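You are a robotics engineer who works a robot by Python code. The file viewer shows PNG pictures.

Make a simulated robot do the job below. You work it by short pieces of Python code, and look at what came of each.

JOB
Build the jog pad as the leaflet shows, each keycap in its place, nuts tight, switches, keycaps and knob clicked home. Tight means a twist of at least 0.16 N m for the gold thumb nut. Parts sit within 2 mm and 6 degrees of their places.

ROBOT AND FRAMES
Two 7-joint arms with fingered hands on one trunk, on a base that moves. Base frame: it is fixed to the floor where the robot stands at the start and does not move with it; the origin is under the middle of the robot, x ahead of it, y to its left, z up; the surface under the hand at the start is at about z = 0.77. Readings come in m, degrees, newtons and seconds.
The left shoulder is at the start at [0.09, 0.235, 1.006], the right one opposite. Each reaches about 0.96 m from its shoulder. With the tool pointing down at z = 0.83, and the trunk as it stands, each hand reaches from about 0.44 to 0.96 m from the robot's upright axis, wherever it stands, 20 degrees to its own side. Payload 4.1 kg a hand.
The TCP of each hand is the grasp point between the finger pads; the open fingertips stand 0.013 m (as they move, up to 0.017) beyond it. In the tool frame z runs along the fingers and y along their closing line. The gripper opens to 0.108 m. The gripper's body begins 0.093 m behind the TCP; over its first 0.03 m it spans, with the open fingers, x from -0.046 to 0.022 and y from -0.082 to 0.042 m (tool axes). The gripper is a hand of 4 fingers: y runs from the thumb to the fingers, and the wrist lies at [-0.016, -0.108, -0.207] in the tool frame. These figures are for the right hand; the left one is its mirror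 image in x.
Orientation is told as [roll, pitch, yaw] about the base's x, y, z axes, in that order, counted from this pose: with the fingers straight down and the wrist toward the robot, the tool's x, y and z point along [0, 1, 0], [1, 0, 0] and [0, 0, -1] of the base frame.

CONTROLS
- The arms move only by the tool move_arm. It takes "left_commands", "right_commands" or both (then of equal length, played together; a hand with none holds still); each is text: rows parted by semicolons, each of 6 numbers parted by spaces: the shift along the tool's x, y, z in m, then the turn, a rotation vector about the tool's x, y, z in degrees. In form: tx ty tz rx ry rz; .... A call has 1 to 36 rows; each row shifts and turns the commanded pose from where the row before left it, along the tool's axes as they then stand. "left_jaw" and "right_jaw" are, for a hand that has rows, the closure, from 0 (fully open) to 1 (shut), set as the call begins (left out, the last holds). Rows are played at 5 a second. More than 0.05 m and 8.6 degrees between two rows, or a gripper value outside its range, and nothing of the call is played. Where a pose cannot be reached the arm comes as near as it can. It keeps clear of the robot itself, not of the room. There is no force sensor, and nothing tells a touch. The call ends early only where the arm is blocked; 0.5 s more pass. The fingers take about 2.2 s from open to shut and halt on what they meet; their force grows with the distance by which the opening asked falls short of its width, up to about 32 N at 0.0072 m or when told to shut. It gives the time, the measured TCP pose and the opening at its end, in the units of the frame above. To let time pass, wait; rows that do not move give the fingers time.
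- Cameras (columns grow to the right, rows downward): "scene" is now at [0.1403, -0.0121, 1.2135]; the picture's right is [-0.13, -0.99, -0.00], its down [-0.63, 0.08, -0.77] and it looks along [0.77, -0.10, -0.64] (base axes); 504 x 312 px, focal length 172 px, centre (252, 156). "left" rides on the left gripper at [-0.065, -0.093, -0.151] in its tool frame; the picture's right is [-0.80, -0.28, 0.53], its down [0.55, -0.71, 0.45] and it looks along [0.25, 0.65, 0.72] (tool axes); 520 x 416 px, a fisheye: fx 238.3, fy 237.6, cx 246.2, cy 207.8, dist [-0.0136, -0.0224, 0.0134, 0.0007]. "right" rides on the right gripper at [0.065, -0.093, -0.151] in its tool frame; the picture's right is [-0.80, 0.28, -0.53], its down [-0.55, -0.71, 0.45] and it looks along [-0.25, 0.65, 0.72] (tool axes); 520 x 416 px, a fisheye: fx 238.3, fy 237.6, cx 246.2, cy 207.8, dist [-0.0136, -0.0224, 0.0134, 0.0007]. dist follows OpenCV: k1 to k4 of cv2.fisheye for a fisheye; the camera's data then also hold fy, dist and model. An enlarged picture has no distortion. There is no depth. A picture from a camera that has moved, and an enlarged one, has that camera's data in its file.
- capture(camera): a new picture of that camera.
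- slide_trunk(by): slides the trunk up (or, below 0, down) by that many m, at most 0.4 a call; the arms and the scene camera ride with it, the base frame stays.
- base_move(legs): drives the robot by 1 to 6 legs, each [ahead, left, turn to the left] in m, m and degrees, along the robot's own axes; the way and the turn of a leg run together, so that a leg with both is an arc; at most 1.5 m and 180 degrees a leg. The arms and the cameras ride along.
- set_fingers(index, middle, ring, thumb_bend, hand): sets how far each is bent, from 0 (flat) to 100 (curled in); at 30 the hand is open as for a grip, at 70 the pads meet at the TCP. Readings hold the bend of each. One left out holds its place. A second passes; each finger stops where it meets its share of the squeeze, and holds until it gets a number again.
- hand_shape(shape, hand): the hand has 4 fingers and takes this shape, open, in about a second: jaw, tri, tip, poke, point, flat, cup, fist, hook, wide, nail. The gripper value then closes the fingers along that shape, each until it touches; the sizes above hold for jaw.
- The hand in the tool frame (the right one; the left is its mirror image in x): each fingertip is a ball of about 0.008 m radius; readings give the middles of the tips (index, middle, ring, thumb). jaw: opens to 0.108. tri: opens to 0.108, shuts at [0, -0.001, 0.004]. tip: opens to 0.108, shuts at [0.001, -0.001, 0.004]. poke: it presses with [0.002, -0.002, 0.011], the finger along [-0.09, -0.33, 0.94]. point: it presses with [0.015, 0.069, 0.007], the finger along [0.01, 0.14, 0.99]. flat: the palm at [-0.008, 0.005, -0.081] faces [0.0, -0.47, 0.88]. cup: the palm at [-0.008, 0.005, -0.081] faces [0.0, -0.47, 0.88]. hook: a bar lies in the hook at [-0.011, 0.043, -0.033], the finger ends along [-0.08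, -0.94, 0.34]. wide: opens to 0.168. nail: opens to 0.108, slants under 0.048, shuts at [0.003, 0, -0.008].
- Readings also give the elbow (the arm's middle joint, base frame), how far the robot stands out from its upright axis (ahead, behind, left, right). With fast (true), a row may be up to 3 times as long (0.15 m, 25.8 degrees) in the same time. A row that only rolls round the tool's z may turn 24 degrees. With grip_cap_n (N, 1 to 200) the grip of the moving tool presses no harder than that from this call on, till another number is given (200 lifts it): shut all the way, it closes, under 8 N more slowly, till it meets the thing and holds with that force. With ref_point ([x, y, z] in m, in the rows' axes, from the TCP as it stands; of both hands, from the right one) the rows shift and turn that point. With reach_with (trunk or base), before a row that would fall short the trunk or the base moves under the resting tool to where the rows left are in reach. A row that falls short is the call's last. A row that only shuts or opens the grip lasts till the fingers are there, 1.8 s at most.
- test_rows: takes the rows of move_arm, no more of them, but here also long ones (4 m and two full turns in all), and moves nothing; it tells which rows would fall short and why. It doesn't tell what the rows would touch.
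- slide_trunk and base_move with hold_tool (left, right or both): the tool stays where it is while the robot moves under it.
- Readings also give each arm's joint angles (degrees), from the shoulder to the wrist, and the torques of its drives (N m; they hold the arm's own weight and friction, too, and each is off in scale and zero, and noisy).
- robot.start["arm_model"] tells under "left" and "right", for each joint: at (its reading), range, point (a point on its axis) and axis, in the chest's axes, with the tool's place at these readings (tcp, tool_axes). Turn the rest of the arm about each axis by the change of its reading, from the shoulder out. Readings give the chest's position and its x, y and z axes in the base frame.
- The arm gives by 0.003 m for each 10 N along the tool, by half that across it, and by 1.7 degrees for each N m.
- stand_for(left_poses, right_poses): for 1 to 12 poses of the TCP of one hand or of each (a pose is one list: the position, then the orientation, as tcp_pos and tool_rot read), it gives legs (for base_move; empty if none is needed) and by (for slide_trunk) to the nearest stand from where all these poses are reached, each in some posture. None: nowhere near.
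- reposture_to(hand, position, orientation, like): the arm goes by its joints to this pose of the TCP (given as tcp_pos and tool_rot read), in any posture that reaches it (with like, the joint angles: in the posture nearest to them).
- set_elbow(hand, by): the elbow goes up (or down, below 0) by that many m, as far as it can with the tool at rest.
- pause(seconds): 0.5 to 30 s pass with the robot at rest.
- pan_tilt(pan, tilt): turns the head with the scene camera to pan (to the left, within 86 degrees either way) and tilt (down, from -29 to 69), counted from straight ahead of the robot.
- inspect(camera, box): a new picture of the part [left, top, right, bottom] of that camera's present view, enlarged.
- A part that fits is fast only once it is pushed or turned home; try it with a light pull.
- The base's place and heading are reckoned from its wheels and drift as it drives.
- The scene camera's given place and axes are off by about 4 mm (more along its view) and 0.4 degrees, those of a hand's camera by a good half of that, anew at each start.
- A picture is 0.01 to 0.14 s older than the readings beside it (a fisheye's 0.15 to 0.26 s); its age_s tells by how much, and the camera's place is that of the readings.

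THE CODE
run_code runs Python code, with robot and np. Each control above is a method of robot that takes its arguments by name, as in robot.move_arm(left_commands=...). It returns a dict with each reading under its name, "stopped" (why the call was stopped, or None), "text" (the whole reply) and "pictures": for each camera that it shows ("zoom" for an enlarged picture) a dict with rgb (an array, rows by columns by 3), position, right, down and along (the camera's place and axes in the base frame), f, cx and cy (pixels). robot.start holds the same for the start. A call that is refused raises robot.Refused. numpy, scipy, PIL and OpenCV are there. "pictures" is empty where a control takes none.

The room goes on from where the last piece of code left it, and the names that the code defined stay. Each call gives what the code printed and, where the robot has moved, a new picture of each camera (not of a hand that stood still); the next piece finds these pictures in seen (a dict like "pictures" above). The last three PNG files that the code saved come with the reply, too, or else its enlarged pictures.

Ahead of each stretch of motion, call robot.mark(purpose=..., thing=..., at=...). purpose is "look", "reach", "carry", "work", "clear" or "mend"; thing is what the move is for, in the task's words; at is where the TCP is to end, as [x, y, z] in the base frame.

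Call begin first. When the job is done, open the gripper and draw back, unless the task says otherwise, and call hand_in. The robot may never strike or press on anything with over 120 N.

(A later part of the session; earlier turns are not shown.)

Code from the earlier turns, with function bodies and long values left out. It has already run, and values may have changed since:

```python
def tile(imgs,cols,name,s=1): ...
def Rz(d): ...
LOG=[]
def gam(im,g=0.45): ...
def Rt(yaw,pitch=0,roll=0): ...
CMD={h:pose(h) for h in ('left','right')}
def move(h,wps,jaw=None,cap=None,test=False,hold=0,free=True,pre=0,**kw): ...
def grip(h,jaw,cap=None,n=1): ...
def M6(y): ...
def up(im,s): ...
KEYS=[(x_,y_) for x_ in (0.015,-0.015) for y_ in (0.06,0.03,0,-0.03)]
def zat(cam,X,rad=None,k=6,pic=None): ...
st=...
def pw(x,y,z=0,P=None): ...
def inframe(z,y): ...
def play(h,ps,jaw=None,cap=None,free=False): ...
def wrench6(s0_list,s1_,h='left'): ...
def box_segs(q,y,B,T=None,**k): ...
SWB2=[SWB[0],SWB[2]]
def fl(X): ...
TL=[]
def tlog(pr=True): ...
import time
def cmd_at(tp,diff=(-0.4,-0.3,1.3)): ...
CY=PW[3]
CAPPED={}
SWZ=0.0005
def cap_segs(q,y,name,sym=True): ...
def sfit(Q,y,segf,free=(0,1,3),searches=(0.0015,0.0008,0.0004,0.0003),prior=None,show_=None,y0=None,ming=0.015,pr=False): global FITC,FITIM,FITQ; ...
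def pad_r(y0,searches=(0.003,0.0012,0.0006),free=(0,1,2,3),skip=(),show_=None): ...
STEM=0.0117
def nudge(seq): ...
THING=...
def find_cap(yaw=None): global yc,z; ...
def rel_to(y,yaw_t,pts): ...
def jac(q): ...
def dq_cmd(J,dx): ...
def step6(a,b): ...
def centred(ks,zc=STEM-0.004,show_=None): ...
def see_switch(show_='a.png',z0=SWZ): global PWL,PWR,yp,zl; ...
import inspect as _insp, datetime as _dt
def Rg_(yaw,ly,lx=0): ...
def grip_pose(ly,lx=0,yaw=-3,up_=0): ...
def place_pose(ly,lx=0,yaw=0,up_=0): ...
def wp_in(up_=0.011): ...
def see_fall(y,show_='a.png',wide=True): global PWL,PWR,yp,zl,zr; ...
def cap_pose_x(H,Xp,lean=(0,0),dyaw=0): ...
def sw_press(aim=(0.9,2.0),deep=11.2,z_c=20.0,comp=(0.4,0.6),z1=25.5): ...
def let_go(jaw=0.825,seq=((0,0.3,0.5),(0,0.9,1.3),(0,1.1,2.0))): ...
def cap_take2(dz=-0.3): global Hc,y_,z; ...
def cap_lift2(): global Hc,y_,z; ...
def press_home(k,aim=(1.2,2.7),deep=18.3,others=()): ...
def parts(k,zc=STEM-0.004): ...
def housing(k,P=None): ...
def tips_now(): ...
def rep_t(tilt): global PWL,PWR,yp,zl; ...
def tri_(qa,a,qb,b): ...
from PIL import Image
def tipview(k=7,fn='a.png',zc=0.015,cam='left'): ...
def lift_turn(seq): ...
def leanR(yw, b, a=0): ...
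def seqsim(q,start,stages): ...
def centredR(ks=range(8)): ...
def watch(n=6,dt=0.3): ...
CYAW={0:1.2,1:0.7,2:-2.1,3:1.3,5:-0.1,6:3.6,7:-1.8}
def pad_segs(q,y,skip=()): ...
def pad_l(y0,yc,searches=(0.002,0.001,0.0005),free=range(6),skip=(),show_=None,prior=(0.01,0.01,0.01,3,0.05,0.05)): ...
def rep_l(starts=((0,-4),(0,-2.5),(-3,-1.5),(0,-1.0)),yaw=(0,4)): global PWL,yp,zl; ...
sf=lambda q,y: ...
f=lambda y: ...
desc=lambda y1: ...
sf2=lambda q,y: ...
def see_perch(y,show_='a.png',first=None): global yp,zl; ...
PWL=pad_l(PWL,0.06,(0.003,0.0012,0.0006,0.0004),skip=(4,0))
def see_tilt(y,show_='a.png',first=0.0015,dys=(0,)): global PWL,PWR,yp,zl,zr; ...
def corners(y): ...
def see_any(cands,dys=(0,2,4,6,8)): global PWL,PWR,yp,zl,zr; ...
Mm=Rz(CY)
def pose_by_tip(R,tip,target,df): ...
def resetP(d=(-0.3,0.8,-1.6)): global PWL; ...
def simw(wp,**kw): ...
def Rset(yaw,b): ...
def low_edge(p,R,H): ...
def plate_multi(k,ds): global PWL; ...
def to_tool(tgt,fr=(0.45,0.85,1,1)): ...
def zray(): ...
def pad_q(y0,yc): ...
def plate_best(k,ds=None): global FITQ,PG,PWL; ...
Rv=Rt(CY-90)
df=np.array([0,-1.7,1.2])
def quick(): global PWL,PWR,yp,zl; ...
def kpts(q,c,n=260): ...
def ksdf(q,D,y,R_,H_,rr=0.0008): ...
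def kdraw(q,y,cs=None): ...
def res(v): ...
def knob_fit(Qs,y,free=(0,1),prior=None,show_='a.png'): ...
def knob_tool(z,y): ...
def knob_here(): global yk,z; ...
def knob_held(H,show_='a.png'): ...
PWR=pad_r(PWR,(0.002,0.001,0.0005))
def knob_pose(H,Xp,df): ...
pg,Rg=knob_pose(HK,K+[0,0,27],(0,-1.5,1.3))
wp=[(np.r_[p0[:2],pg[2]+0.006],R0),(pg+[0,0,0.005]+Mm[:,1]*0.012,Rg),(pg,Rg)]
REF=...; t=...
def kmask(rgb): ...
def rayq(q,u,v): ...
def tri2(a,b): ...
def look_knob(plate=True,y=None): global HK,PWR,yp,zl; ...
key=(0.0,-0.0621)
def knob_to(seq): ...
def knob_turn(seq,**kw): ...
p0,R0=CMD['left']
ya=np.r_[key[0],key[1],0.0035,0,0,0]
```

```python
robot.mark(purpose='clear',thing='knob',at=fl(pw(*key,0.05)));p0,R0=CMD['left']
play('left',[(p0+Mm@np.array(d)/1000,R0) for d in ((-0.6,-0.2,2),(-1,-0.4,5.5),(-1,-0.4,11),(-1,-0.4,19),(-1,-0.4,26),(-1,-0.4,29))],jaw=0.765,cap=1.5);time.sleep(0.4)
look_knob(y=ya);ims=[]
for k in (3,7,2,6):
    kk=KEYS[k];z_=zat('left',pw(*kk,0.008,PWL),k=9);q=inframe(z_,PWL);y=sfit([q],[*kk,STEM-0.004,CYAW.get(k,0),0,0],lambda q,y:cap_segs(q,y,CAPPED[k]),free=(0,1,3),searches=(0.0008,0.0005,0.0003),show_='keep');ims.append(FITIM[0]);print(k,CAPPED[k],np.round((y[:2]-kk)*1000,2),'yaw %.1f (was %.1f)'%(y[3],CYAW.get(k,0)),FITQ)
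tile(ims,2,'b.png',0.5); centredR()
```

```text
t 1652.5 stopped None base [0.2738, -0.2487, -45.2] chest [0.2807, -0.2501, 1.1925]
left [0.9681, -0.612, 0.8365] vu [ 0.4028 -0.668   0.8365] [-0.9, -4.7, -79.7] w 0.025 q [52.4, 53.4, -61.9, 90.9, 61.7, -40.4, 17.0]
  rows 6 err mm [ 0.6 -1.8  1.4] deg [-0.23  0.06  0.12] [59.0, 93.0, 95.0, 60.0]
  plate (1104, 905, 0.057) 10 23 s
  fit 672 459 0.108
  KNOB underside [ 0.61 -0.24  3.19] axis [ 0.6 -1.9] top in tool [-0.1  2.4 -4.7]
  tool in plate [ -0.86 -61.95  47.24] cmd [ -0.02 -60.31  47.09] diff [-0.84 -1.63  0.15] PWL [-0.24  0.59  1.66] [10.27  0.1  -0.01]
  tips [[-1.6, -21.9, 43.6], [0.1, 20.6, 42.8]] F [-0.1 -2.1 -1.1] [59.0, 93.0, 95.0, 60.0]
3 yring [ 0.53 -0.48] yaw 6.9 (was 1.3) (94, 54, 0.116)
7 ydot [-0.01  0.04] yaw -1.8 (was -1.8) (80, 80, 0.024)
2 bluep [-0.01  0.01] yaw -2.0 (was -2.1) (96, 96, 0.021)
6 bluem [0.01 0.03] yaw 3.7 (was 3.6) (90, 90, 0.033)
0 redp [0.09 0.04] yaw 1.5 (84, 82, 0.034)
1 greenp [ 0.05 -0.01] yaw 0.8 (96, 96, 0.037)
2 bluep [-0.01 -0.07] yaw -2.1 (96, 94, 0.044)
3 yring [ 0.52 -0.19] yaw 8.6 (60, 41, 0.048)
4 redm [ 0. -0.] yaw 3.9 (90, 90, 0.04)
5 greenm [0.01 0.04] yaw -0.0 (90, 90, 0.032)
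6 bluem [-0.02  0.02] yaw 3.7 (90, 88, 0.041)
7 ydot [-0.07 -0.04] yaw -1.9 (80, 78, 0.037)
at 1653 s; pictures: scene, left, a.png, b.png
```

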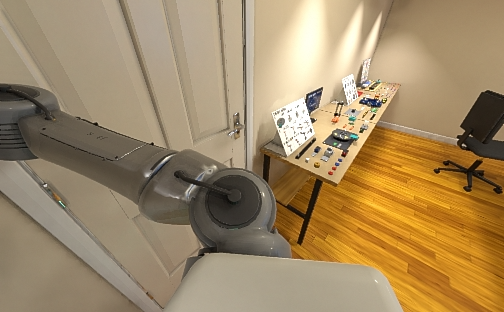

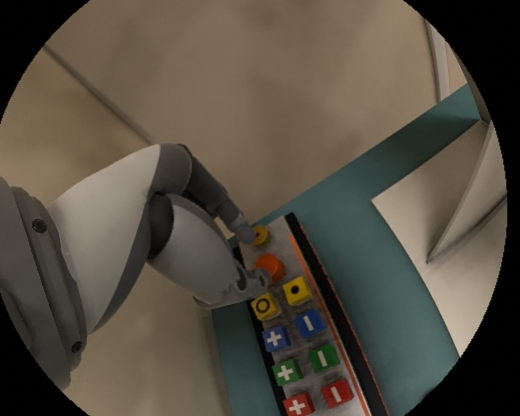

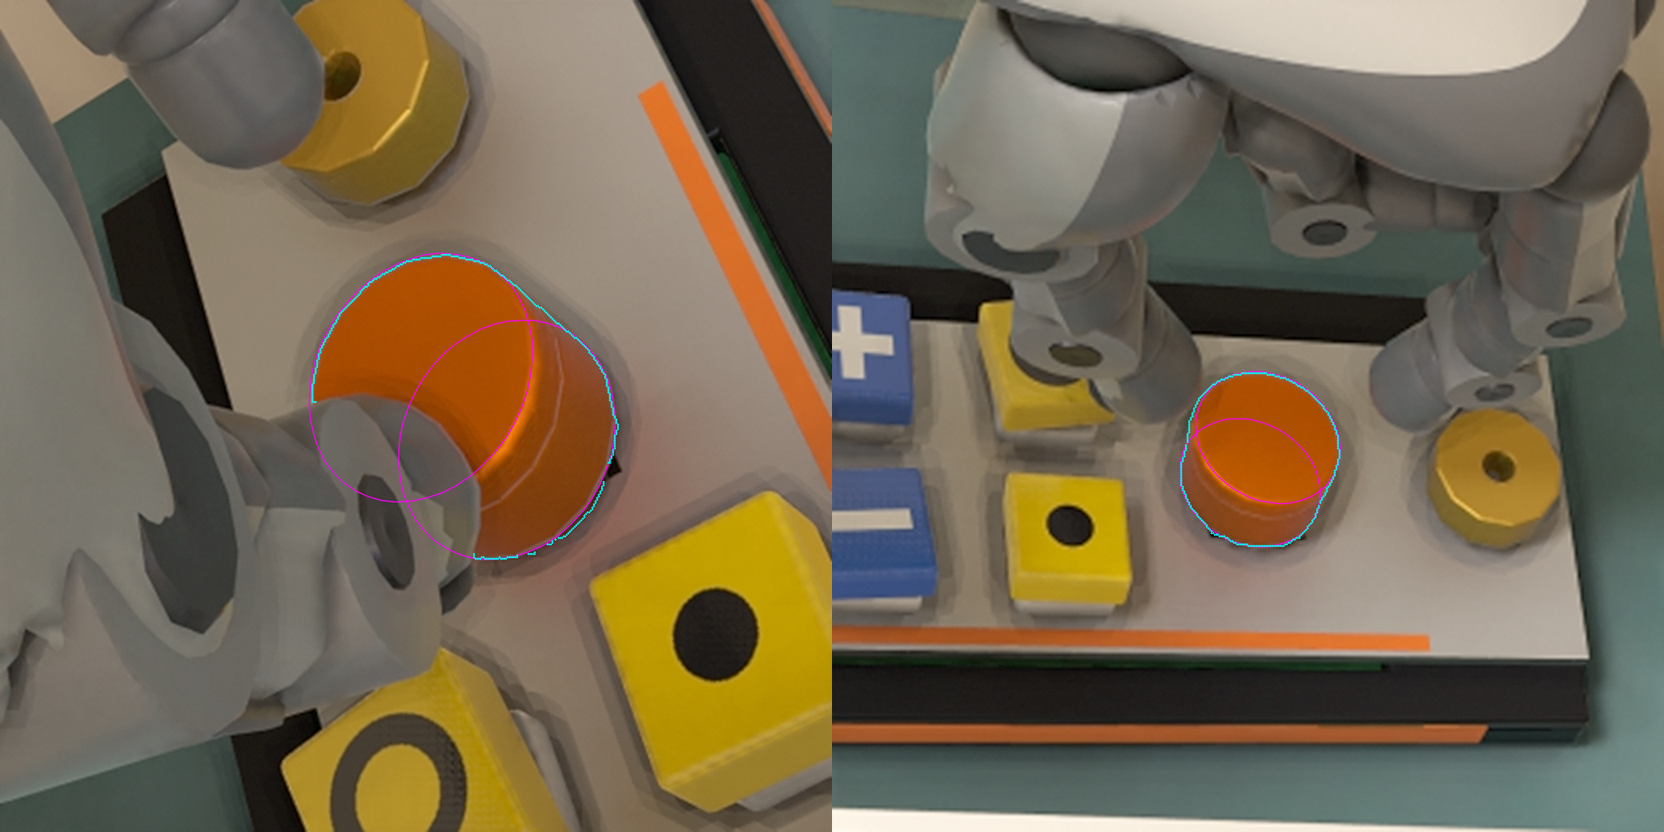

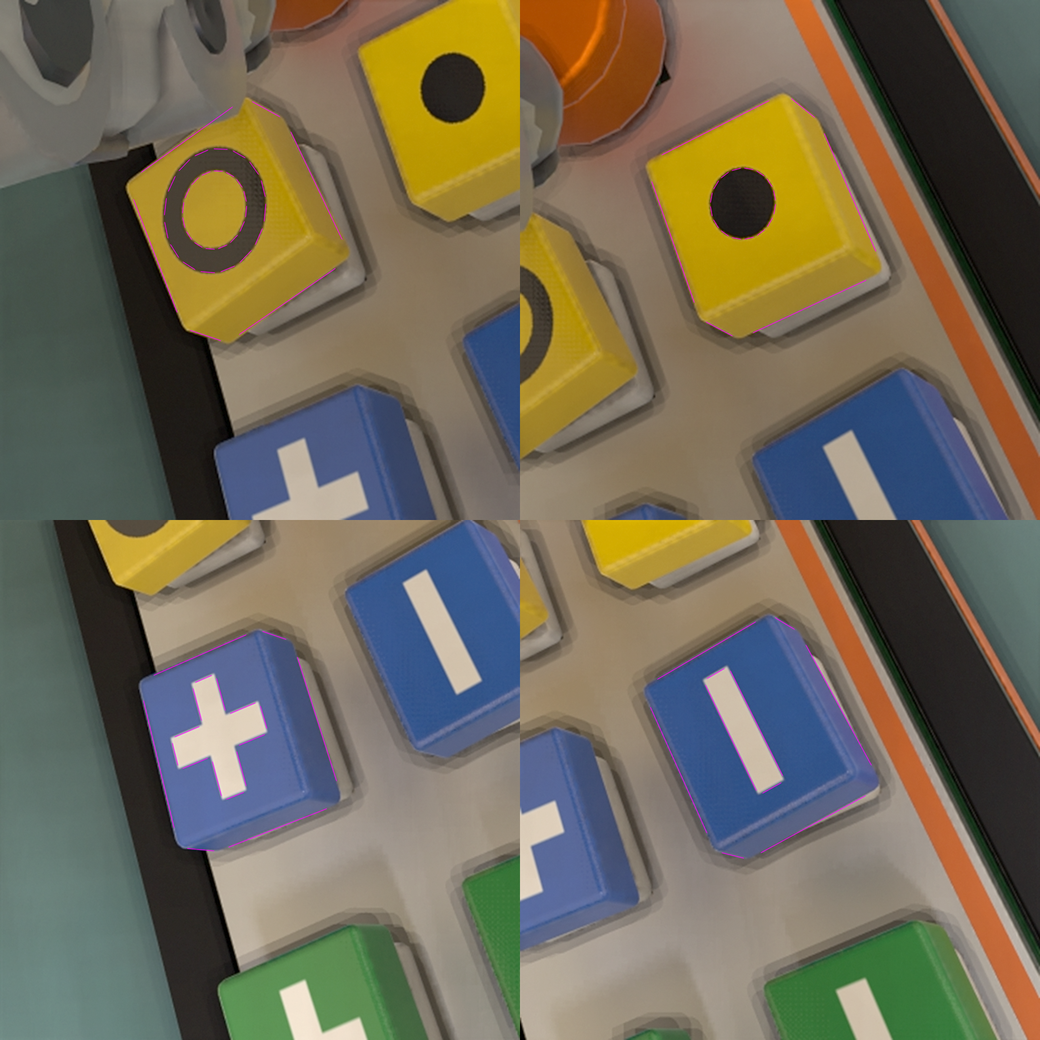

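```python
key=KEYS[3];name='yring';K=np.r_[key,0]*1000
zl=zat('left',pw(*key,0.009,PWL),k=12);zr=zat('right',pw(*key,0.009,PWR),k=22);Q=[inframe(zl,PWL),inframe(zr,PWR)];sf=lambda q,y:cap_segs(q,y,name)
for z0 in (-0.004,-0.0027):
    y=sfit(Q,np.array([*key,STEM+z0,7,0,0]),sf,free=range(6),prior=[.001,.001,.002,5,4,4],searches=(0.0008,0.0005,0.0003),show_='a.png');print(np.round((y[:3]-[*key,STEM])*1000,2),np.round(y[3:],1),FITQ)
yp=y
sh=lambda q,y:[s_ for s_ in box_segs(q,y,SWB2[:1],hide={}) if s_[0][2]<0.002 and s_[1][2]<0.002]
for k in (3,7):
    kk=KEYS[k];Qh=Q if k==3 else [inframe(zat('left',pw(*kk,0.006,PWL),k=12),PWL),inframe(zat('right',pw(*kk,0.006,PWR),k=22),PWR)]
    for q in Qh:
        try: y=sfit([q],np.array([*kk,SWZ,0,0,0]),sh,free=(0,1,3),searches=(0.0006,0.0004,0.0003));print(k,'housing',np.round((y[:2]-kk)*1000,2),'yaw %.1f'%y[3],FITQ)
        except Exception as e: print(k,e)
tile([up(gam(zl['rgb'],0.6),2),up(gam(zr['rgb'],0.6),2)],2,'b.png',0.9);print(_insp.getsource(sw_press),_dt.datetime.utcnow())
```

```text
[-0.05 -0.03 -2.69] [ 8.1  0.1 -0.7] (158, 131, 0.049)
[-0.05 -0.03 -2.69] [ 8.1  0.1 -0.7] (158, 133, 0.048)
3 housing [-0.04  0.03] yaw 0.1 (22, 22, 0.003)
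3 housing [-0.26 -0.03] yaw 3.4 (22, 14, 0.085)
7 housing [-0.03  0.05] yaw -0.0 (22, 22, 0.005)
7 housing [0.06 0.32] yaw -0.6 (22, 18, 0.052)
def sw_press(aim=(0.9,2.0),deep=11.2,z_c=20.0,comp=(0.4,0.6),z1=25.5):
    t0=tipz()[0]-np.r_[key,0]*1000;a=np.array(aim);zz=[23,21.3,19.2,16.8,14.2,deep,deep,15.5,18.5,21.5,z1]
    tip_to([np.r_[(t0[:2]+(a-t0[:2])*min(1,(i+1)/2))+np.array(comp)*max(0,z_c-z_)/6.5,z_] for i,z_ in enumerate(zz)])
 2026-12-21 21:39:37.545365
at 1653 s; pictures: a.png, b.png
```

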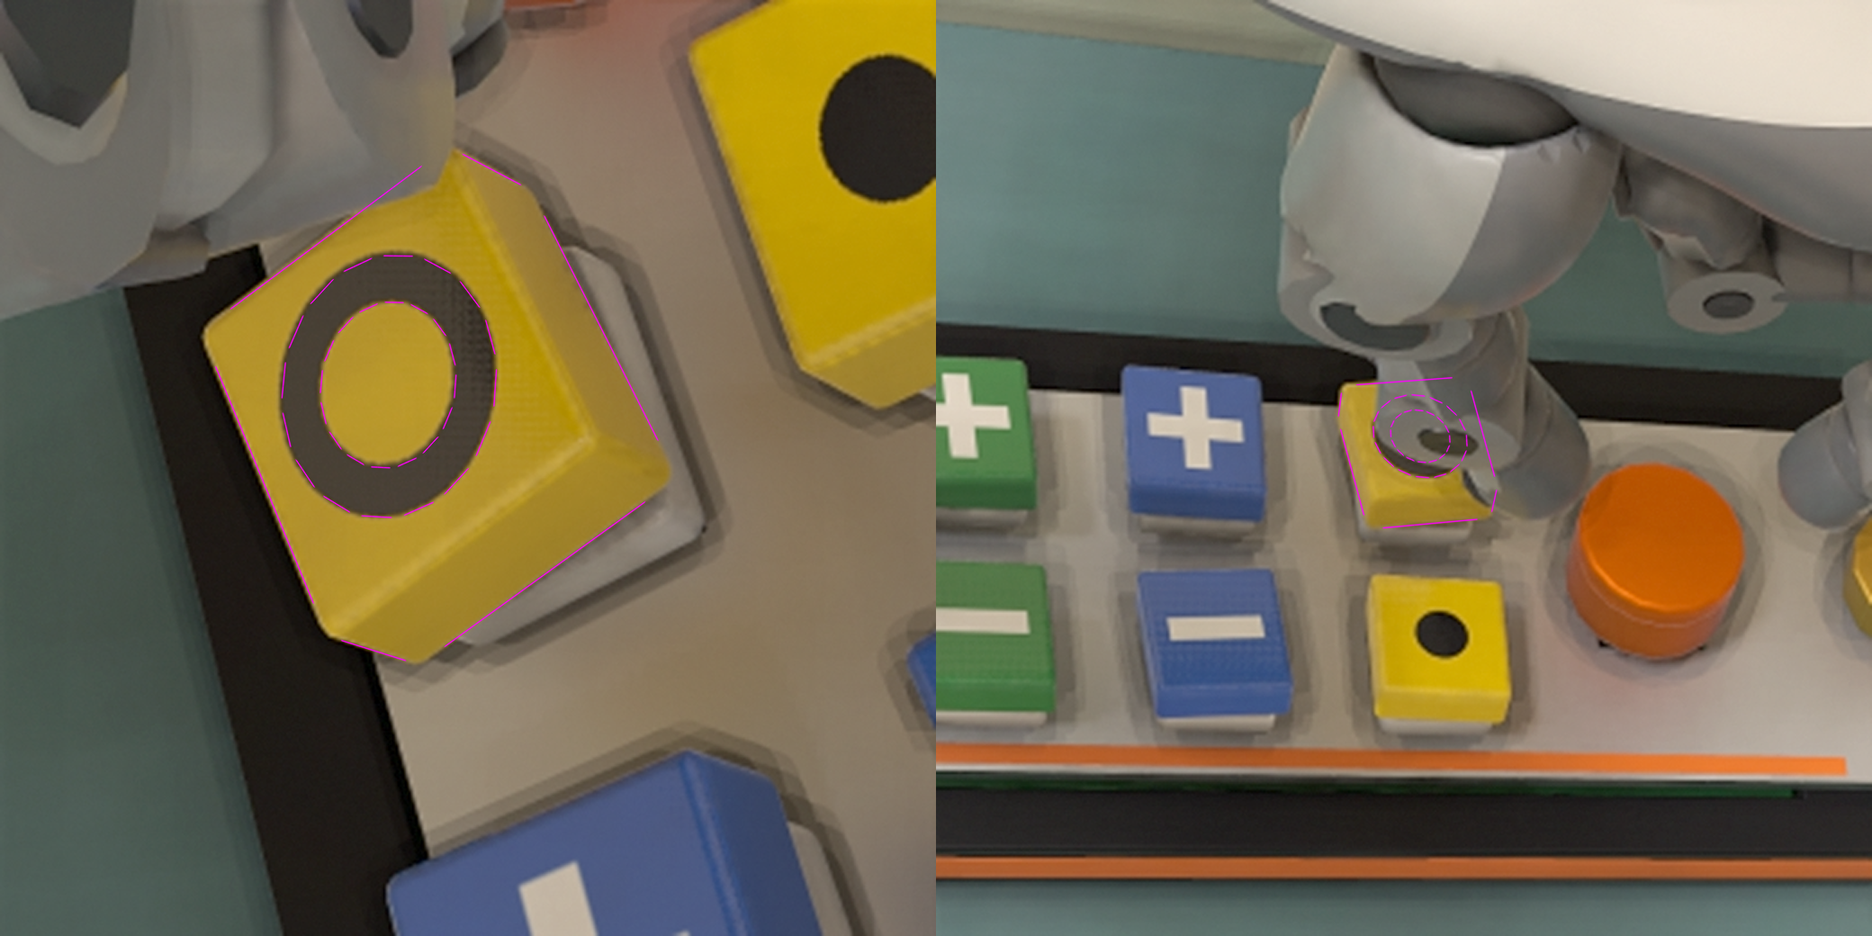

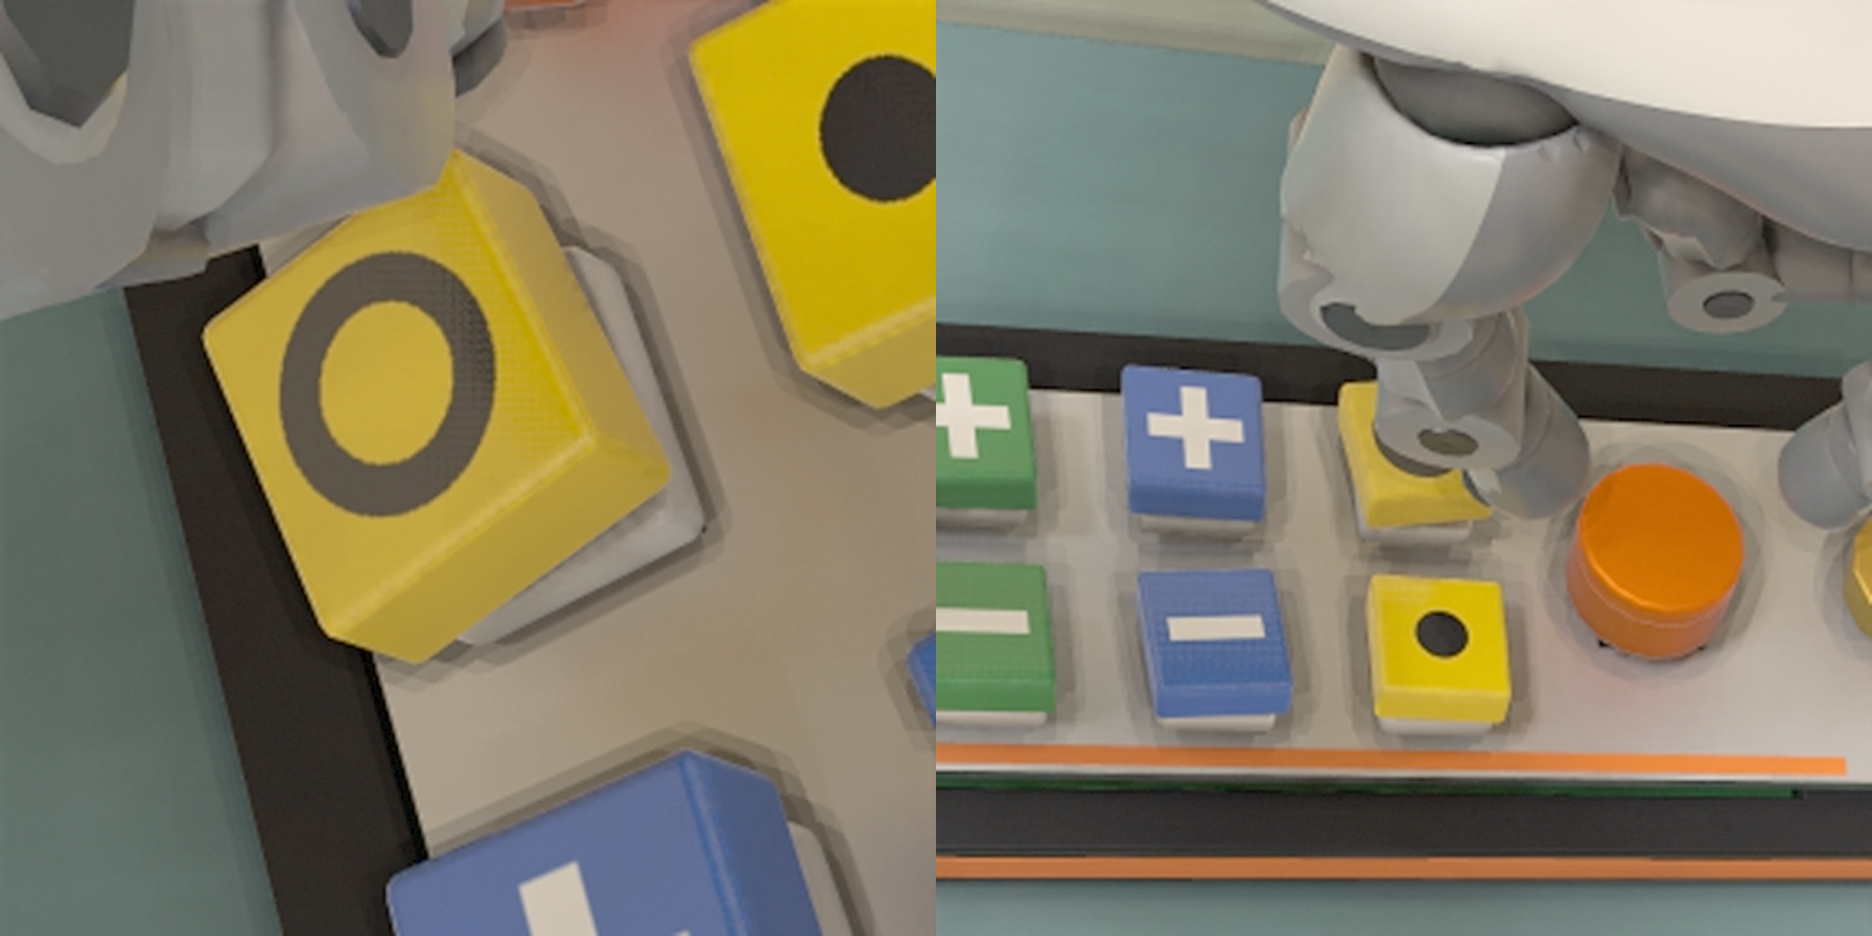

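```python
exec(_insp.getsource(plate_best).replace('0.93*FITQ[0]','0.86*FITQ[0]').replace('time.time()-t_>20','time.time()-t_>14'))
def quick():
    global PWL,PWR,zl,yp
    k=KEYS.index(key);time.sleep(0.25);plate_best(k);PWR=pad_r(PWR,(0.002,0.001,0.0005),skip=(k,));zl=zat('left',pw(*key,0.012,PWL),k=9);zr=zat('right',pw(*key,0.012,PWR),k=12);Q=[inframe(zl,PWL),inframe(zr,PWR)];sf=lambda q,y:cap_segs(q,y,name,False);best=None
    for z0,yw,a,b in ((-2.8,yp[3],0,0),(-4,yp[3],0,0),(-2.8,yp[3]-4,0,0),(-2.8,yp[3]-8,0,0),(-2.8,yp[3]-3,-4,0),(-2.8,yp[3]-3,4,0),(-2.8,yp[3]-3,0,4),(-2.8,yp[3]-3,0,-4)):
        y=sfit(Q,np.array([*key,STEM+z0/1000,yw,a,b]),sf,free=range(6),prior=[.0005,.0005,.001,4,4,4],searches=(0.0006,0.0004,0.0003))
        if best is None or FITQ[1]>best[0]: best=(FITQ[1],y)
    yp=y=sfit(Q,best[1],sf,free=range(6),prior=[.0005,.0005,.001,3,4,4],searches=(0.0003,),show_='a.png')
    print('  cap',np.round((y[:3]-[*key,STEM])*1000,2),'yaw %.1f'%y[3],'axis',np.round(np.degrees(M6(y)[:2,2]),1),FITQ);tlog();print('  tips',np.round(tips_now(),1).tolist(),'F',np.round(wrench6(REF,st)[0][:3],1),st['left_bend'],np.round(np.array(st['left_fingertips'])[[0,3]]*1000,1).tolist(),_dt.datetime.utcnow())
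p0,R0=CMD['left'];Rv=Rt(CY-84);df=np.array([-0.3,-1.6,1.2]);pg=cmd_at(K+Rz(6)@[3.5,7.0,37],df);robot.mark(purpose='mend',thing=THING[name],at=fl(pg-[0,0,0.012]))
wp=[(pg+[0,0,0.008],Rv),(pg,Rv)];t,o=simw(wp+[(pg-[0,0,0.012],Rv)],v=0.012,w=4,blend=0.005);print(t)
move('left',wp,v=0.012,w=4,blend=0.005,free=False,jaw=1.0,cap=200,hold=6)
if st['left_bend'][1]<100 or st['left_bend'][3]<71: grip('left',1.0,200,n=6)
REF=[LOG[-1]];quick()
```

```text
Traceback (most recent call last):
  File "code864", line 10, in <module>
    p0,R0=CMD['left'];Rv=Rt(CY-84);df=np.array([-0.3,-1.6,1.2]);pg=cmd_at(K+Rz(6)@[3.5,7.0,37],df);robot.mark(purpose='mend',thing=THING[name],at=fl(pg-[0,0,0.012]))
                                                                                                                                   ~~~~~^^^^^^
KeyError: 'yring'
at 1653 s; pictures: none, as the robot has not moved
```

```python
THING['yring']='yellow keycap with a ring';robot.mark(purpose='mend',thing=THING[name],at=fl(pg-[0,0,0.012]))
wp=[(pg+[0,0,0.008],Rv),(pg,Rv)];t,o=simw(wp+[(pg-[0,0,0.012],Rv)],v=0.012,w=4,blend=0.005);print(t)
if float(t.split('(')[1].split(',')[0])>0.01 and 'short' not in t:
    move('left',wp,v=0.012,w=4,blend=0.005,free=False,jaw=1.0,cap=200,hold=6)
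    if st['left_bend'][1]<100 or st['left_bend'][3]<71: grip('left',1.0,200,n=6)
    REF=[LOG[-1]];quick()
```

```text
rows 8 worst (0.034, 'back', 2, 4) end [ 50  56 -62  93  57 -44  24]
t 1655.6 stopped None base [0.2738, -0.2487, -45.2] chest [0.2807, -0.25, 1.1925]
left [0.9781, -0.5697, 0.823] vu [ 0.4183 -0.6274  0.823 ] [-0.2, -0.2, -74.1] w 0.0 q [50.0, 56.5, -61.6, 94.0, 57.9, -44.5, 23.6]
  rows 13 err mm [-0.3 -1.3 -0.8] deg [-0.25  0.14 -0.26] [70.0, 100.0, 100.0, 72.0]
  plate (1124, 1067, 0.048) 8 12 s
  cap [-0.01 -0.01 -2.81] yaw 8.5 axis [-0.2 -0.1] (87, 83, 0.019)
  tool in plate [ 17.98 -22.64  36.68] cmd [ 18.05 -21.07  35.8 ] diff [-0.07 -1.57  0.88] PWL [-0.65  0.94 -0.42] [10.32  0.15 -0.05]
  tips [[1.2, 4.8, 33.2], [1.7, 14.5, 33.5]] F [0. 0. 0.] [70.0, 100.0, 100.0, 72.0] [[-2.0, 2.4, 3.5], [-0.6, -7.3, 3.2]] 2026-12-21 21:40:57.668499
at 1659 s; pictures: scene, left, a.png
```

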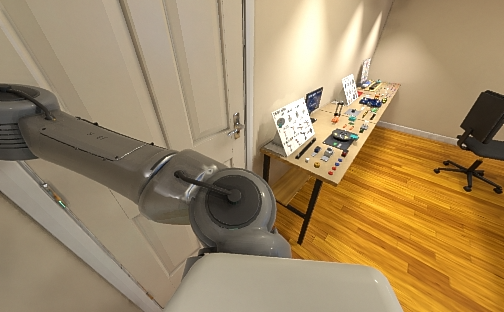

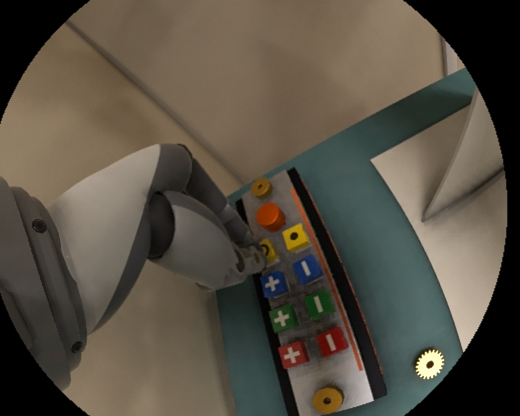

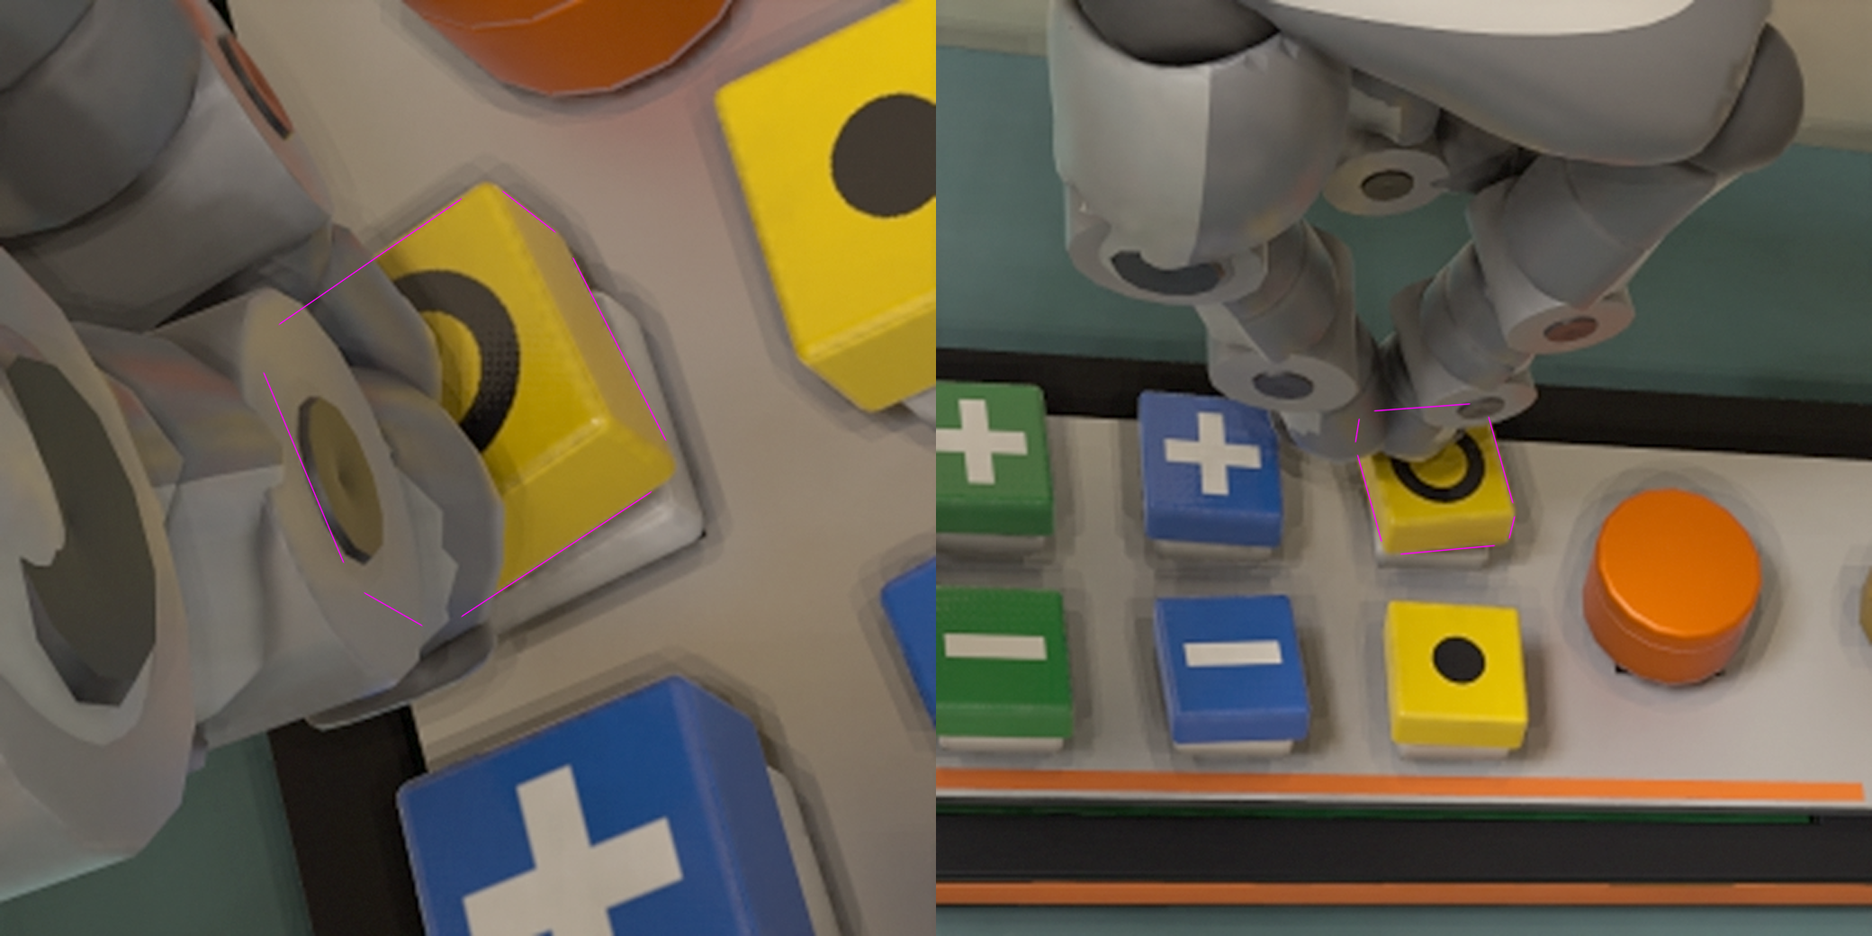

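```python
grip('left',1.0,200,n=2);print(np.round(np.array(st['left_fingertips'])[[0,3]]*1000,1).tolist());watch(4)
z_=zat('left',pw(*key,0.02,PWL),k=9);Image.fromarray(z_['rgb']).save('a.png')
```

```text
t 1660.1 stopped None base [0.2738, -0.2487, -45.2] chest [0.2807, -0.25, 1.1925]
left [0.9781, -0.5697, 0.823] vu [ 0.4183 -0.6274  0.823 ] [-0.2, -0.2, -74.1] w 0.0 q [50.0, 56.5, -61.6, 94.0, 57.9, -44.5, 23.6]
   [70.0, 100.0, 100.0, 72.0] [[-0.002, 0.0024, 0.0035], [0.0087, -0.0022, -0.0626], [0.0278, -0.0055, -0.0702], [-0.0006, -0.0073, 0.0032]]
[[-2.0, 2.4, 3.5], [-0.6, -7.3, 3.2]]
px per mm 3.6 [[(0, 0), (0, 0), (0, 0), (0, 0)], [(0, 0), (0, 0), (0, 0), (0, 0)]]
at 1663 s; pictures: scene, a.png
```

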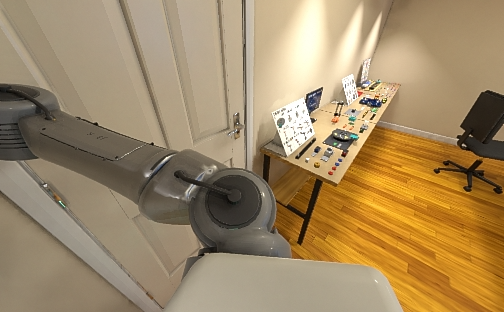

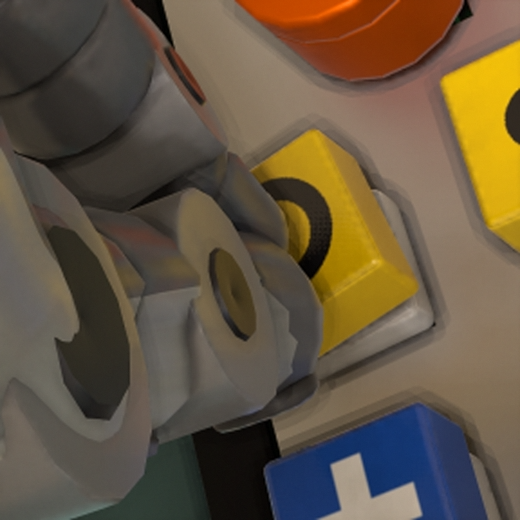

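```python
nudge([(-0.1,-0.4,-2.5),(-0.2,-0.6,-5),(-0.2,-0.6,-6.8),(-0.2,-0.6,-7.6)]);quick()
```

```text
t 1666.3 stopped None base [0.2738, -0.2487, -45.2] chest [0.2803, -0.2503, 1.1972]
left [0.9793, -0.5695, 0.8183] vu [ 0.4195 -0.6274  0.8183] [-0.2, -0.2, -74.0] w 0.0 q [49.8, 55.9, -62.5, 92.9, 57.4, -43.3, 23.6]
  rows 4 err mm [ 1.  -0.5  2.1] deg [-0.25  0.14 -0.16] [70.0, 100.0, 100.0, 72.0]
  plate (1097, 865, 0.076) 9 18 s
  cap [-0.42  0.   -2.28] yaw 7.9 axis [ 0.5 -0.6] (75, 70, 0.033)
  tool in plate [ 17.5  -24.76  29.5 ] cmd [ 17.85 -21.67  28.2 ] diff [-0.35 -3.08  1.3 ] PWL [-0.59  1.18 -0.09] [10.16  0.07 -0.06]
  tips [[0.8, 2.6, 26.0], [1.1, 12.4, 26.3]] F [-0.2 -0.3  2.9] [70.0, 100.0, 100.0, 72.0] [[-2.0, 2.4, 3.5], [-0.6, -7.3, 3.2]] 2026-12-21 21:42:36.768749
at 1668 s; pictures: scene, left, a.png
```

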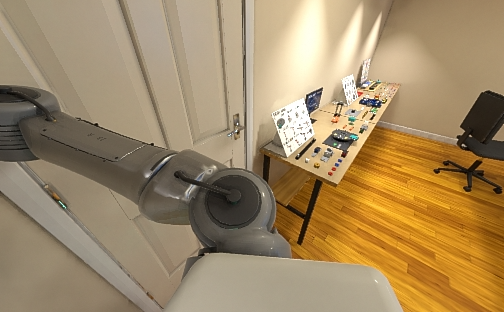

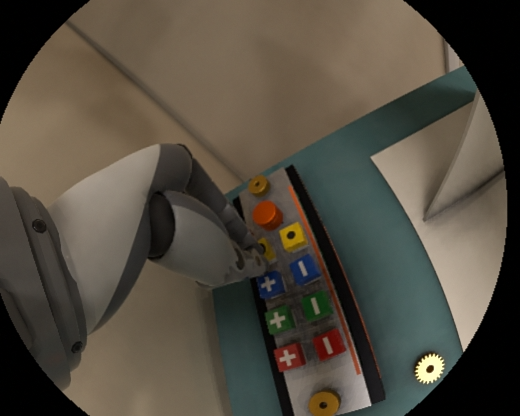

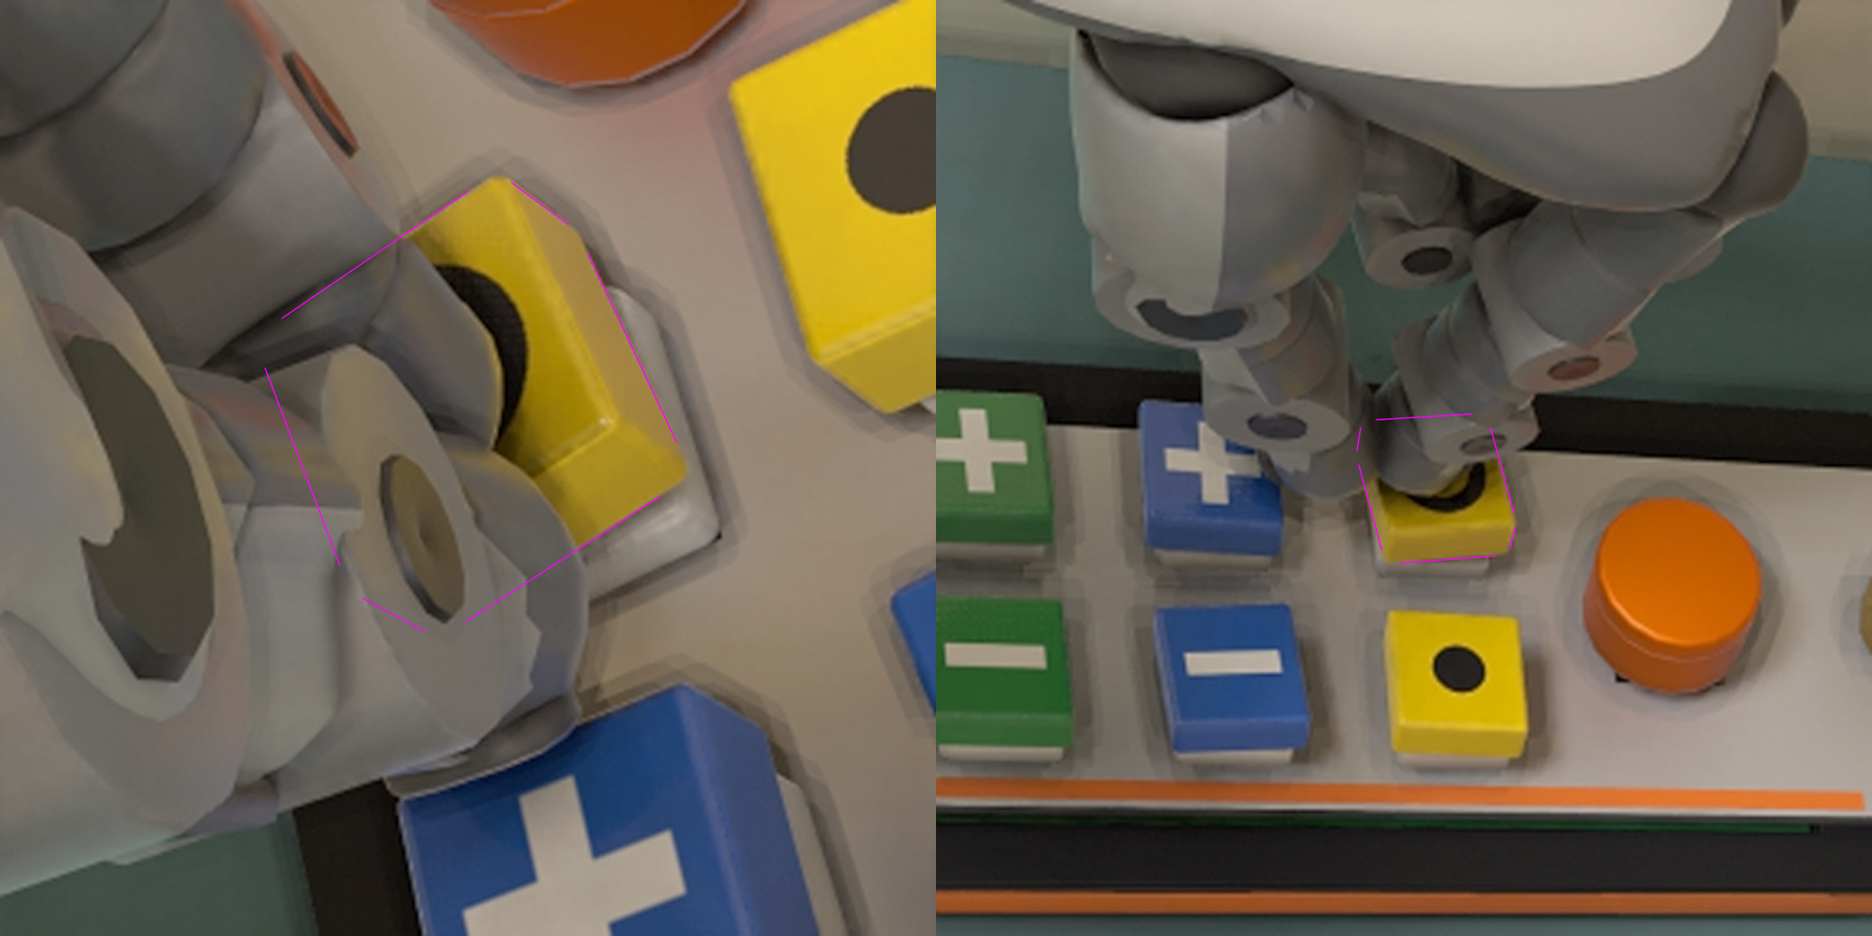

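```python
yp[:2]=key;TL[-1]['yp']=yp.copy();lift_turn([((0,0,0),-2.5),((0,0,0),-5.5),((0,0,0),-8)]);quick()
```

```text
t 1669.3 stopped None base [0.2738, -0.2487, -45.2] chest [0.2803, -0.2504, 1.1972]
left [0.9785, -0.5702, 0.8189] vu [ 0.4186 -0.6279  0.8189] [-0.1, -0.3, -81.8] w 0.0 q [51.9, 56.4, -63.7, 90.8, 67.5, -41.1, 10.1]
  rows 3 err mm [-0.6 -0.9  2.7] deg [-0.31  0.06  0.04] [69.0, 100.0, 100.0, 70.0]
  plate (1108, 533, 0.161) 9 19 s
  cap [ 0.35 -0.   -2.91] yaw 3.5 axis [-0.7 -0.3] (74, 72, 0.033)
  tool in plate [ 17.96 -23.6   30.83] cmd [ 18.55 -22.07  28.2 ] diff [-0.59 -1.53  2.63] PWL [ 0.44  1.01 -0.14] [10.17  0.26  0.12]
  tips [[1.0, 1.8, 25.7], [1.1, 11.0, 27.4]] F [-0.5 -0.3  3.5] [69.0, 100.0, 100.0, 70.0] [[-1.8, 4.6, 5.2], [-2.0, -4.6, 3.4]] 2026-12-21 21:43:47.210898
at 1675 s; pictures: scene, left, a.png
```

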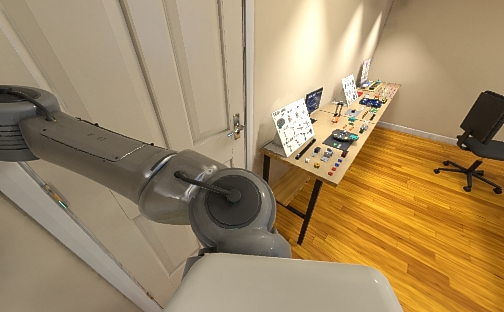

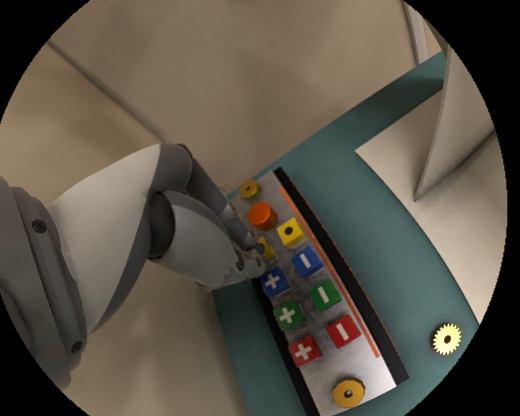

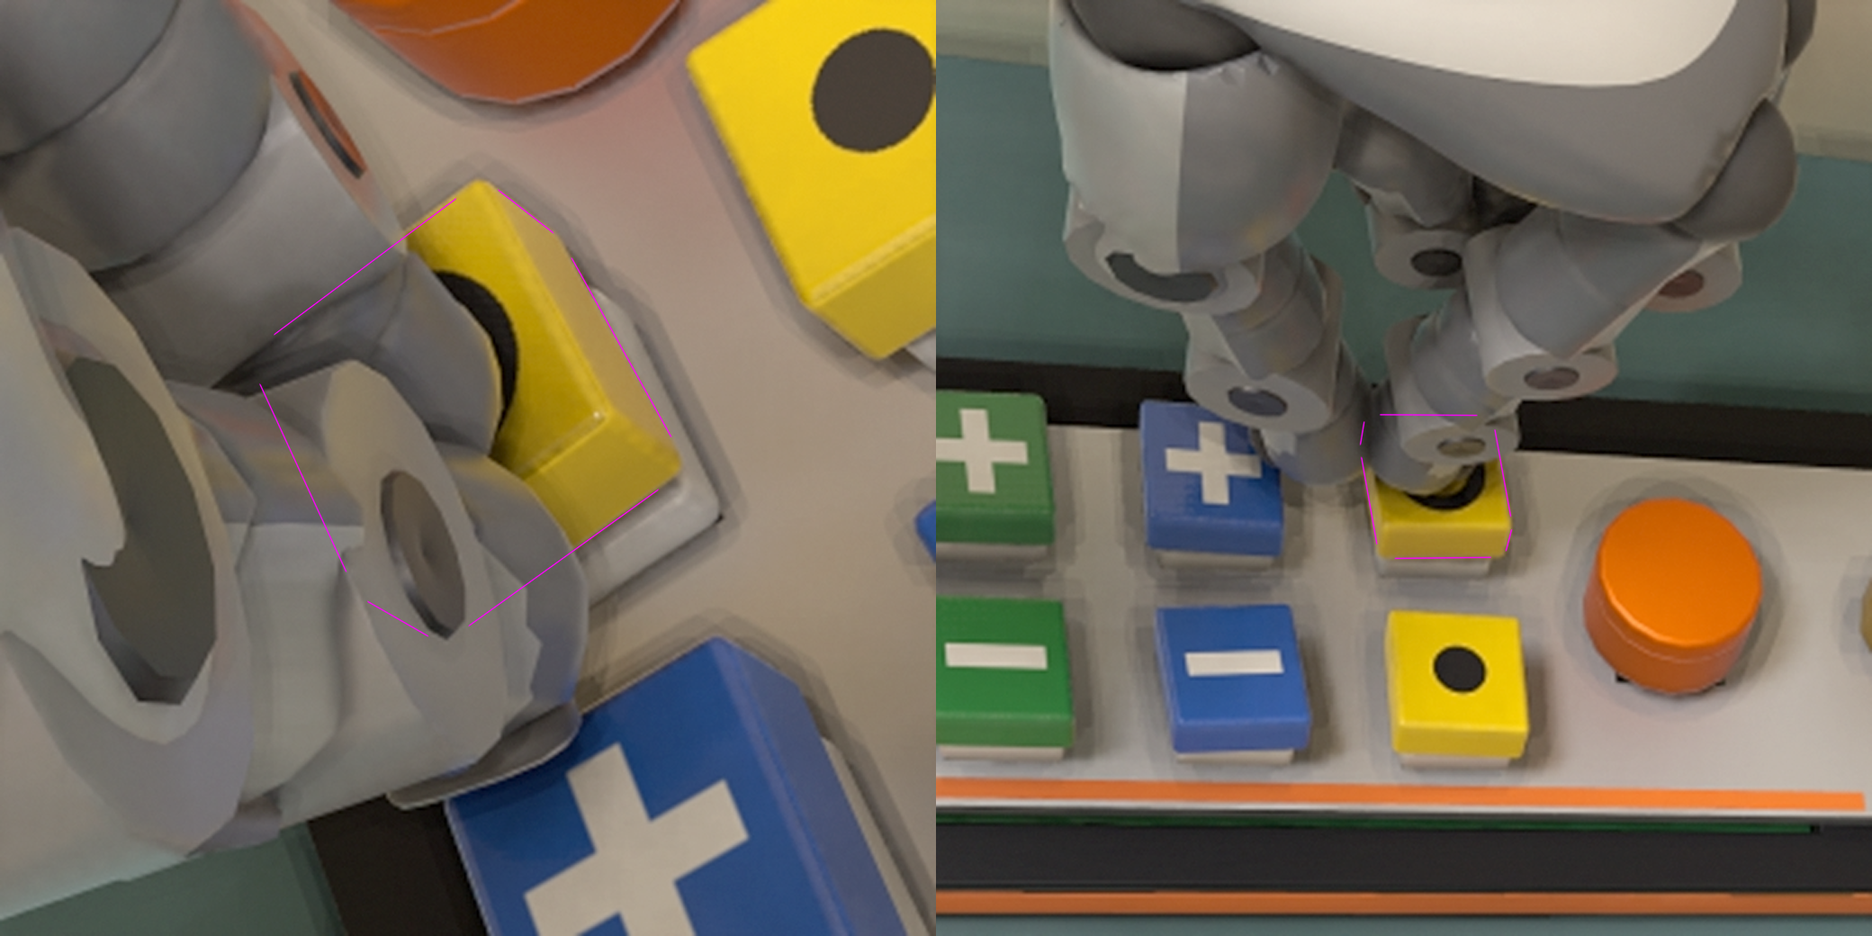

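```python
import datetime as _dt, inspect as _ins
robot.mark(purpose='mend',thing='yellow ring keycap',at=[float(v) for v in CMD['left'][0]-np.array([0,0,0.004])])
lift_turn([((0,0,0),-1.5),((0.1,0.1,-1.1),-2.5),((0.15,0.2,-2.2),-2.5)])
quick()
```

```text
t 1676.2 stopped None base [0.2738, -0.2487, -45.2] chest [0.2799, -0.2504, 1.1972]
left [0.9798, -0.5698, 0.8167] vu [ 0.42   -0.6277  0.8167] [0.0, -0.2, -84.5] w 0.0 q [52.6, 56.3, -64.0, 89.8, 71.1, -40.9, 5.0]
  rows 3 err mm [ 0.3 -0.7  2.7] deg [-0.2  -0.02 -0.16] [69.0, 93.0, 95.0, 70.0]
  plate (1112, 979, 0.045) 9 14 s
  cap [ 0.32 -0.05 -2.93] yaw 1.7 axis [-0.2 -0.7] (75, 75, 0.023)
  tool in plate [ 18.52 -24.35  30.34] cmd [ 18.98 -21.99  26.  ] diff [-0.46 -2.36  4.34] PWL [-0.6   1.09 -1.53] [10.2   0.17  0.04]
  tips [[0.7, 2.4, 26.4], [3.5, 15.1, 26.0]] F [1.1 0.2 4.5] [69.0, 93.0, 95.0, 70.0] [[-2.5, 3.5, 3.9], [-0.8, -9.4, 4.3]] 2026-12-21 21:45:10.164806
at 1682 s; pictures: scene, a.png
```

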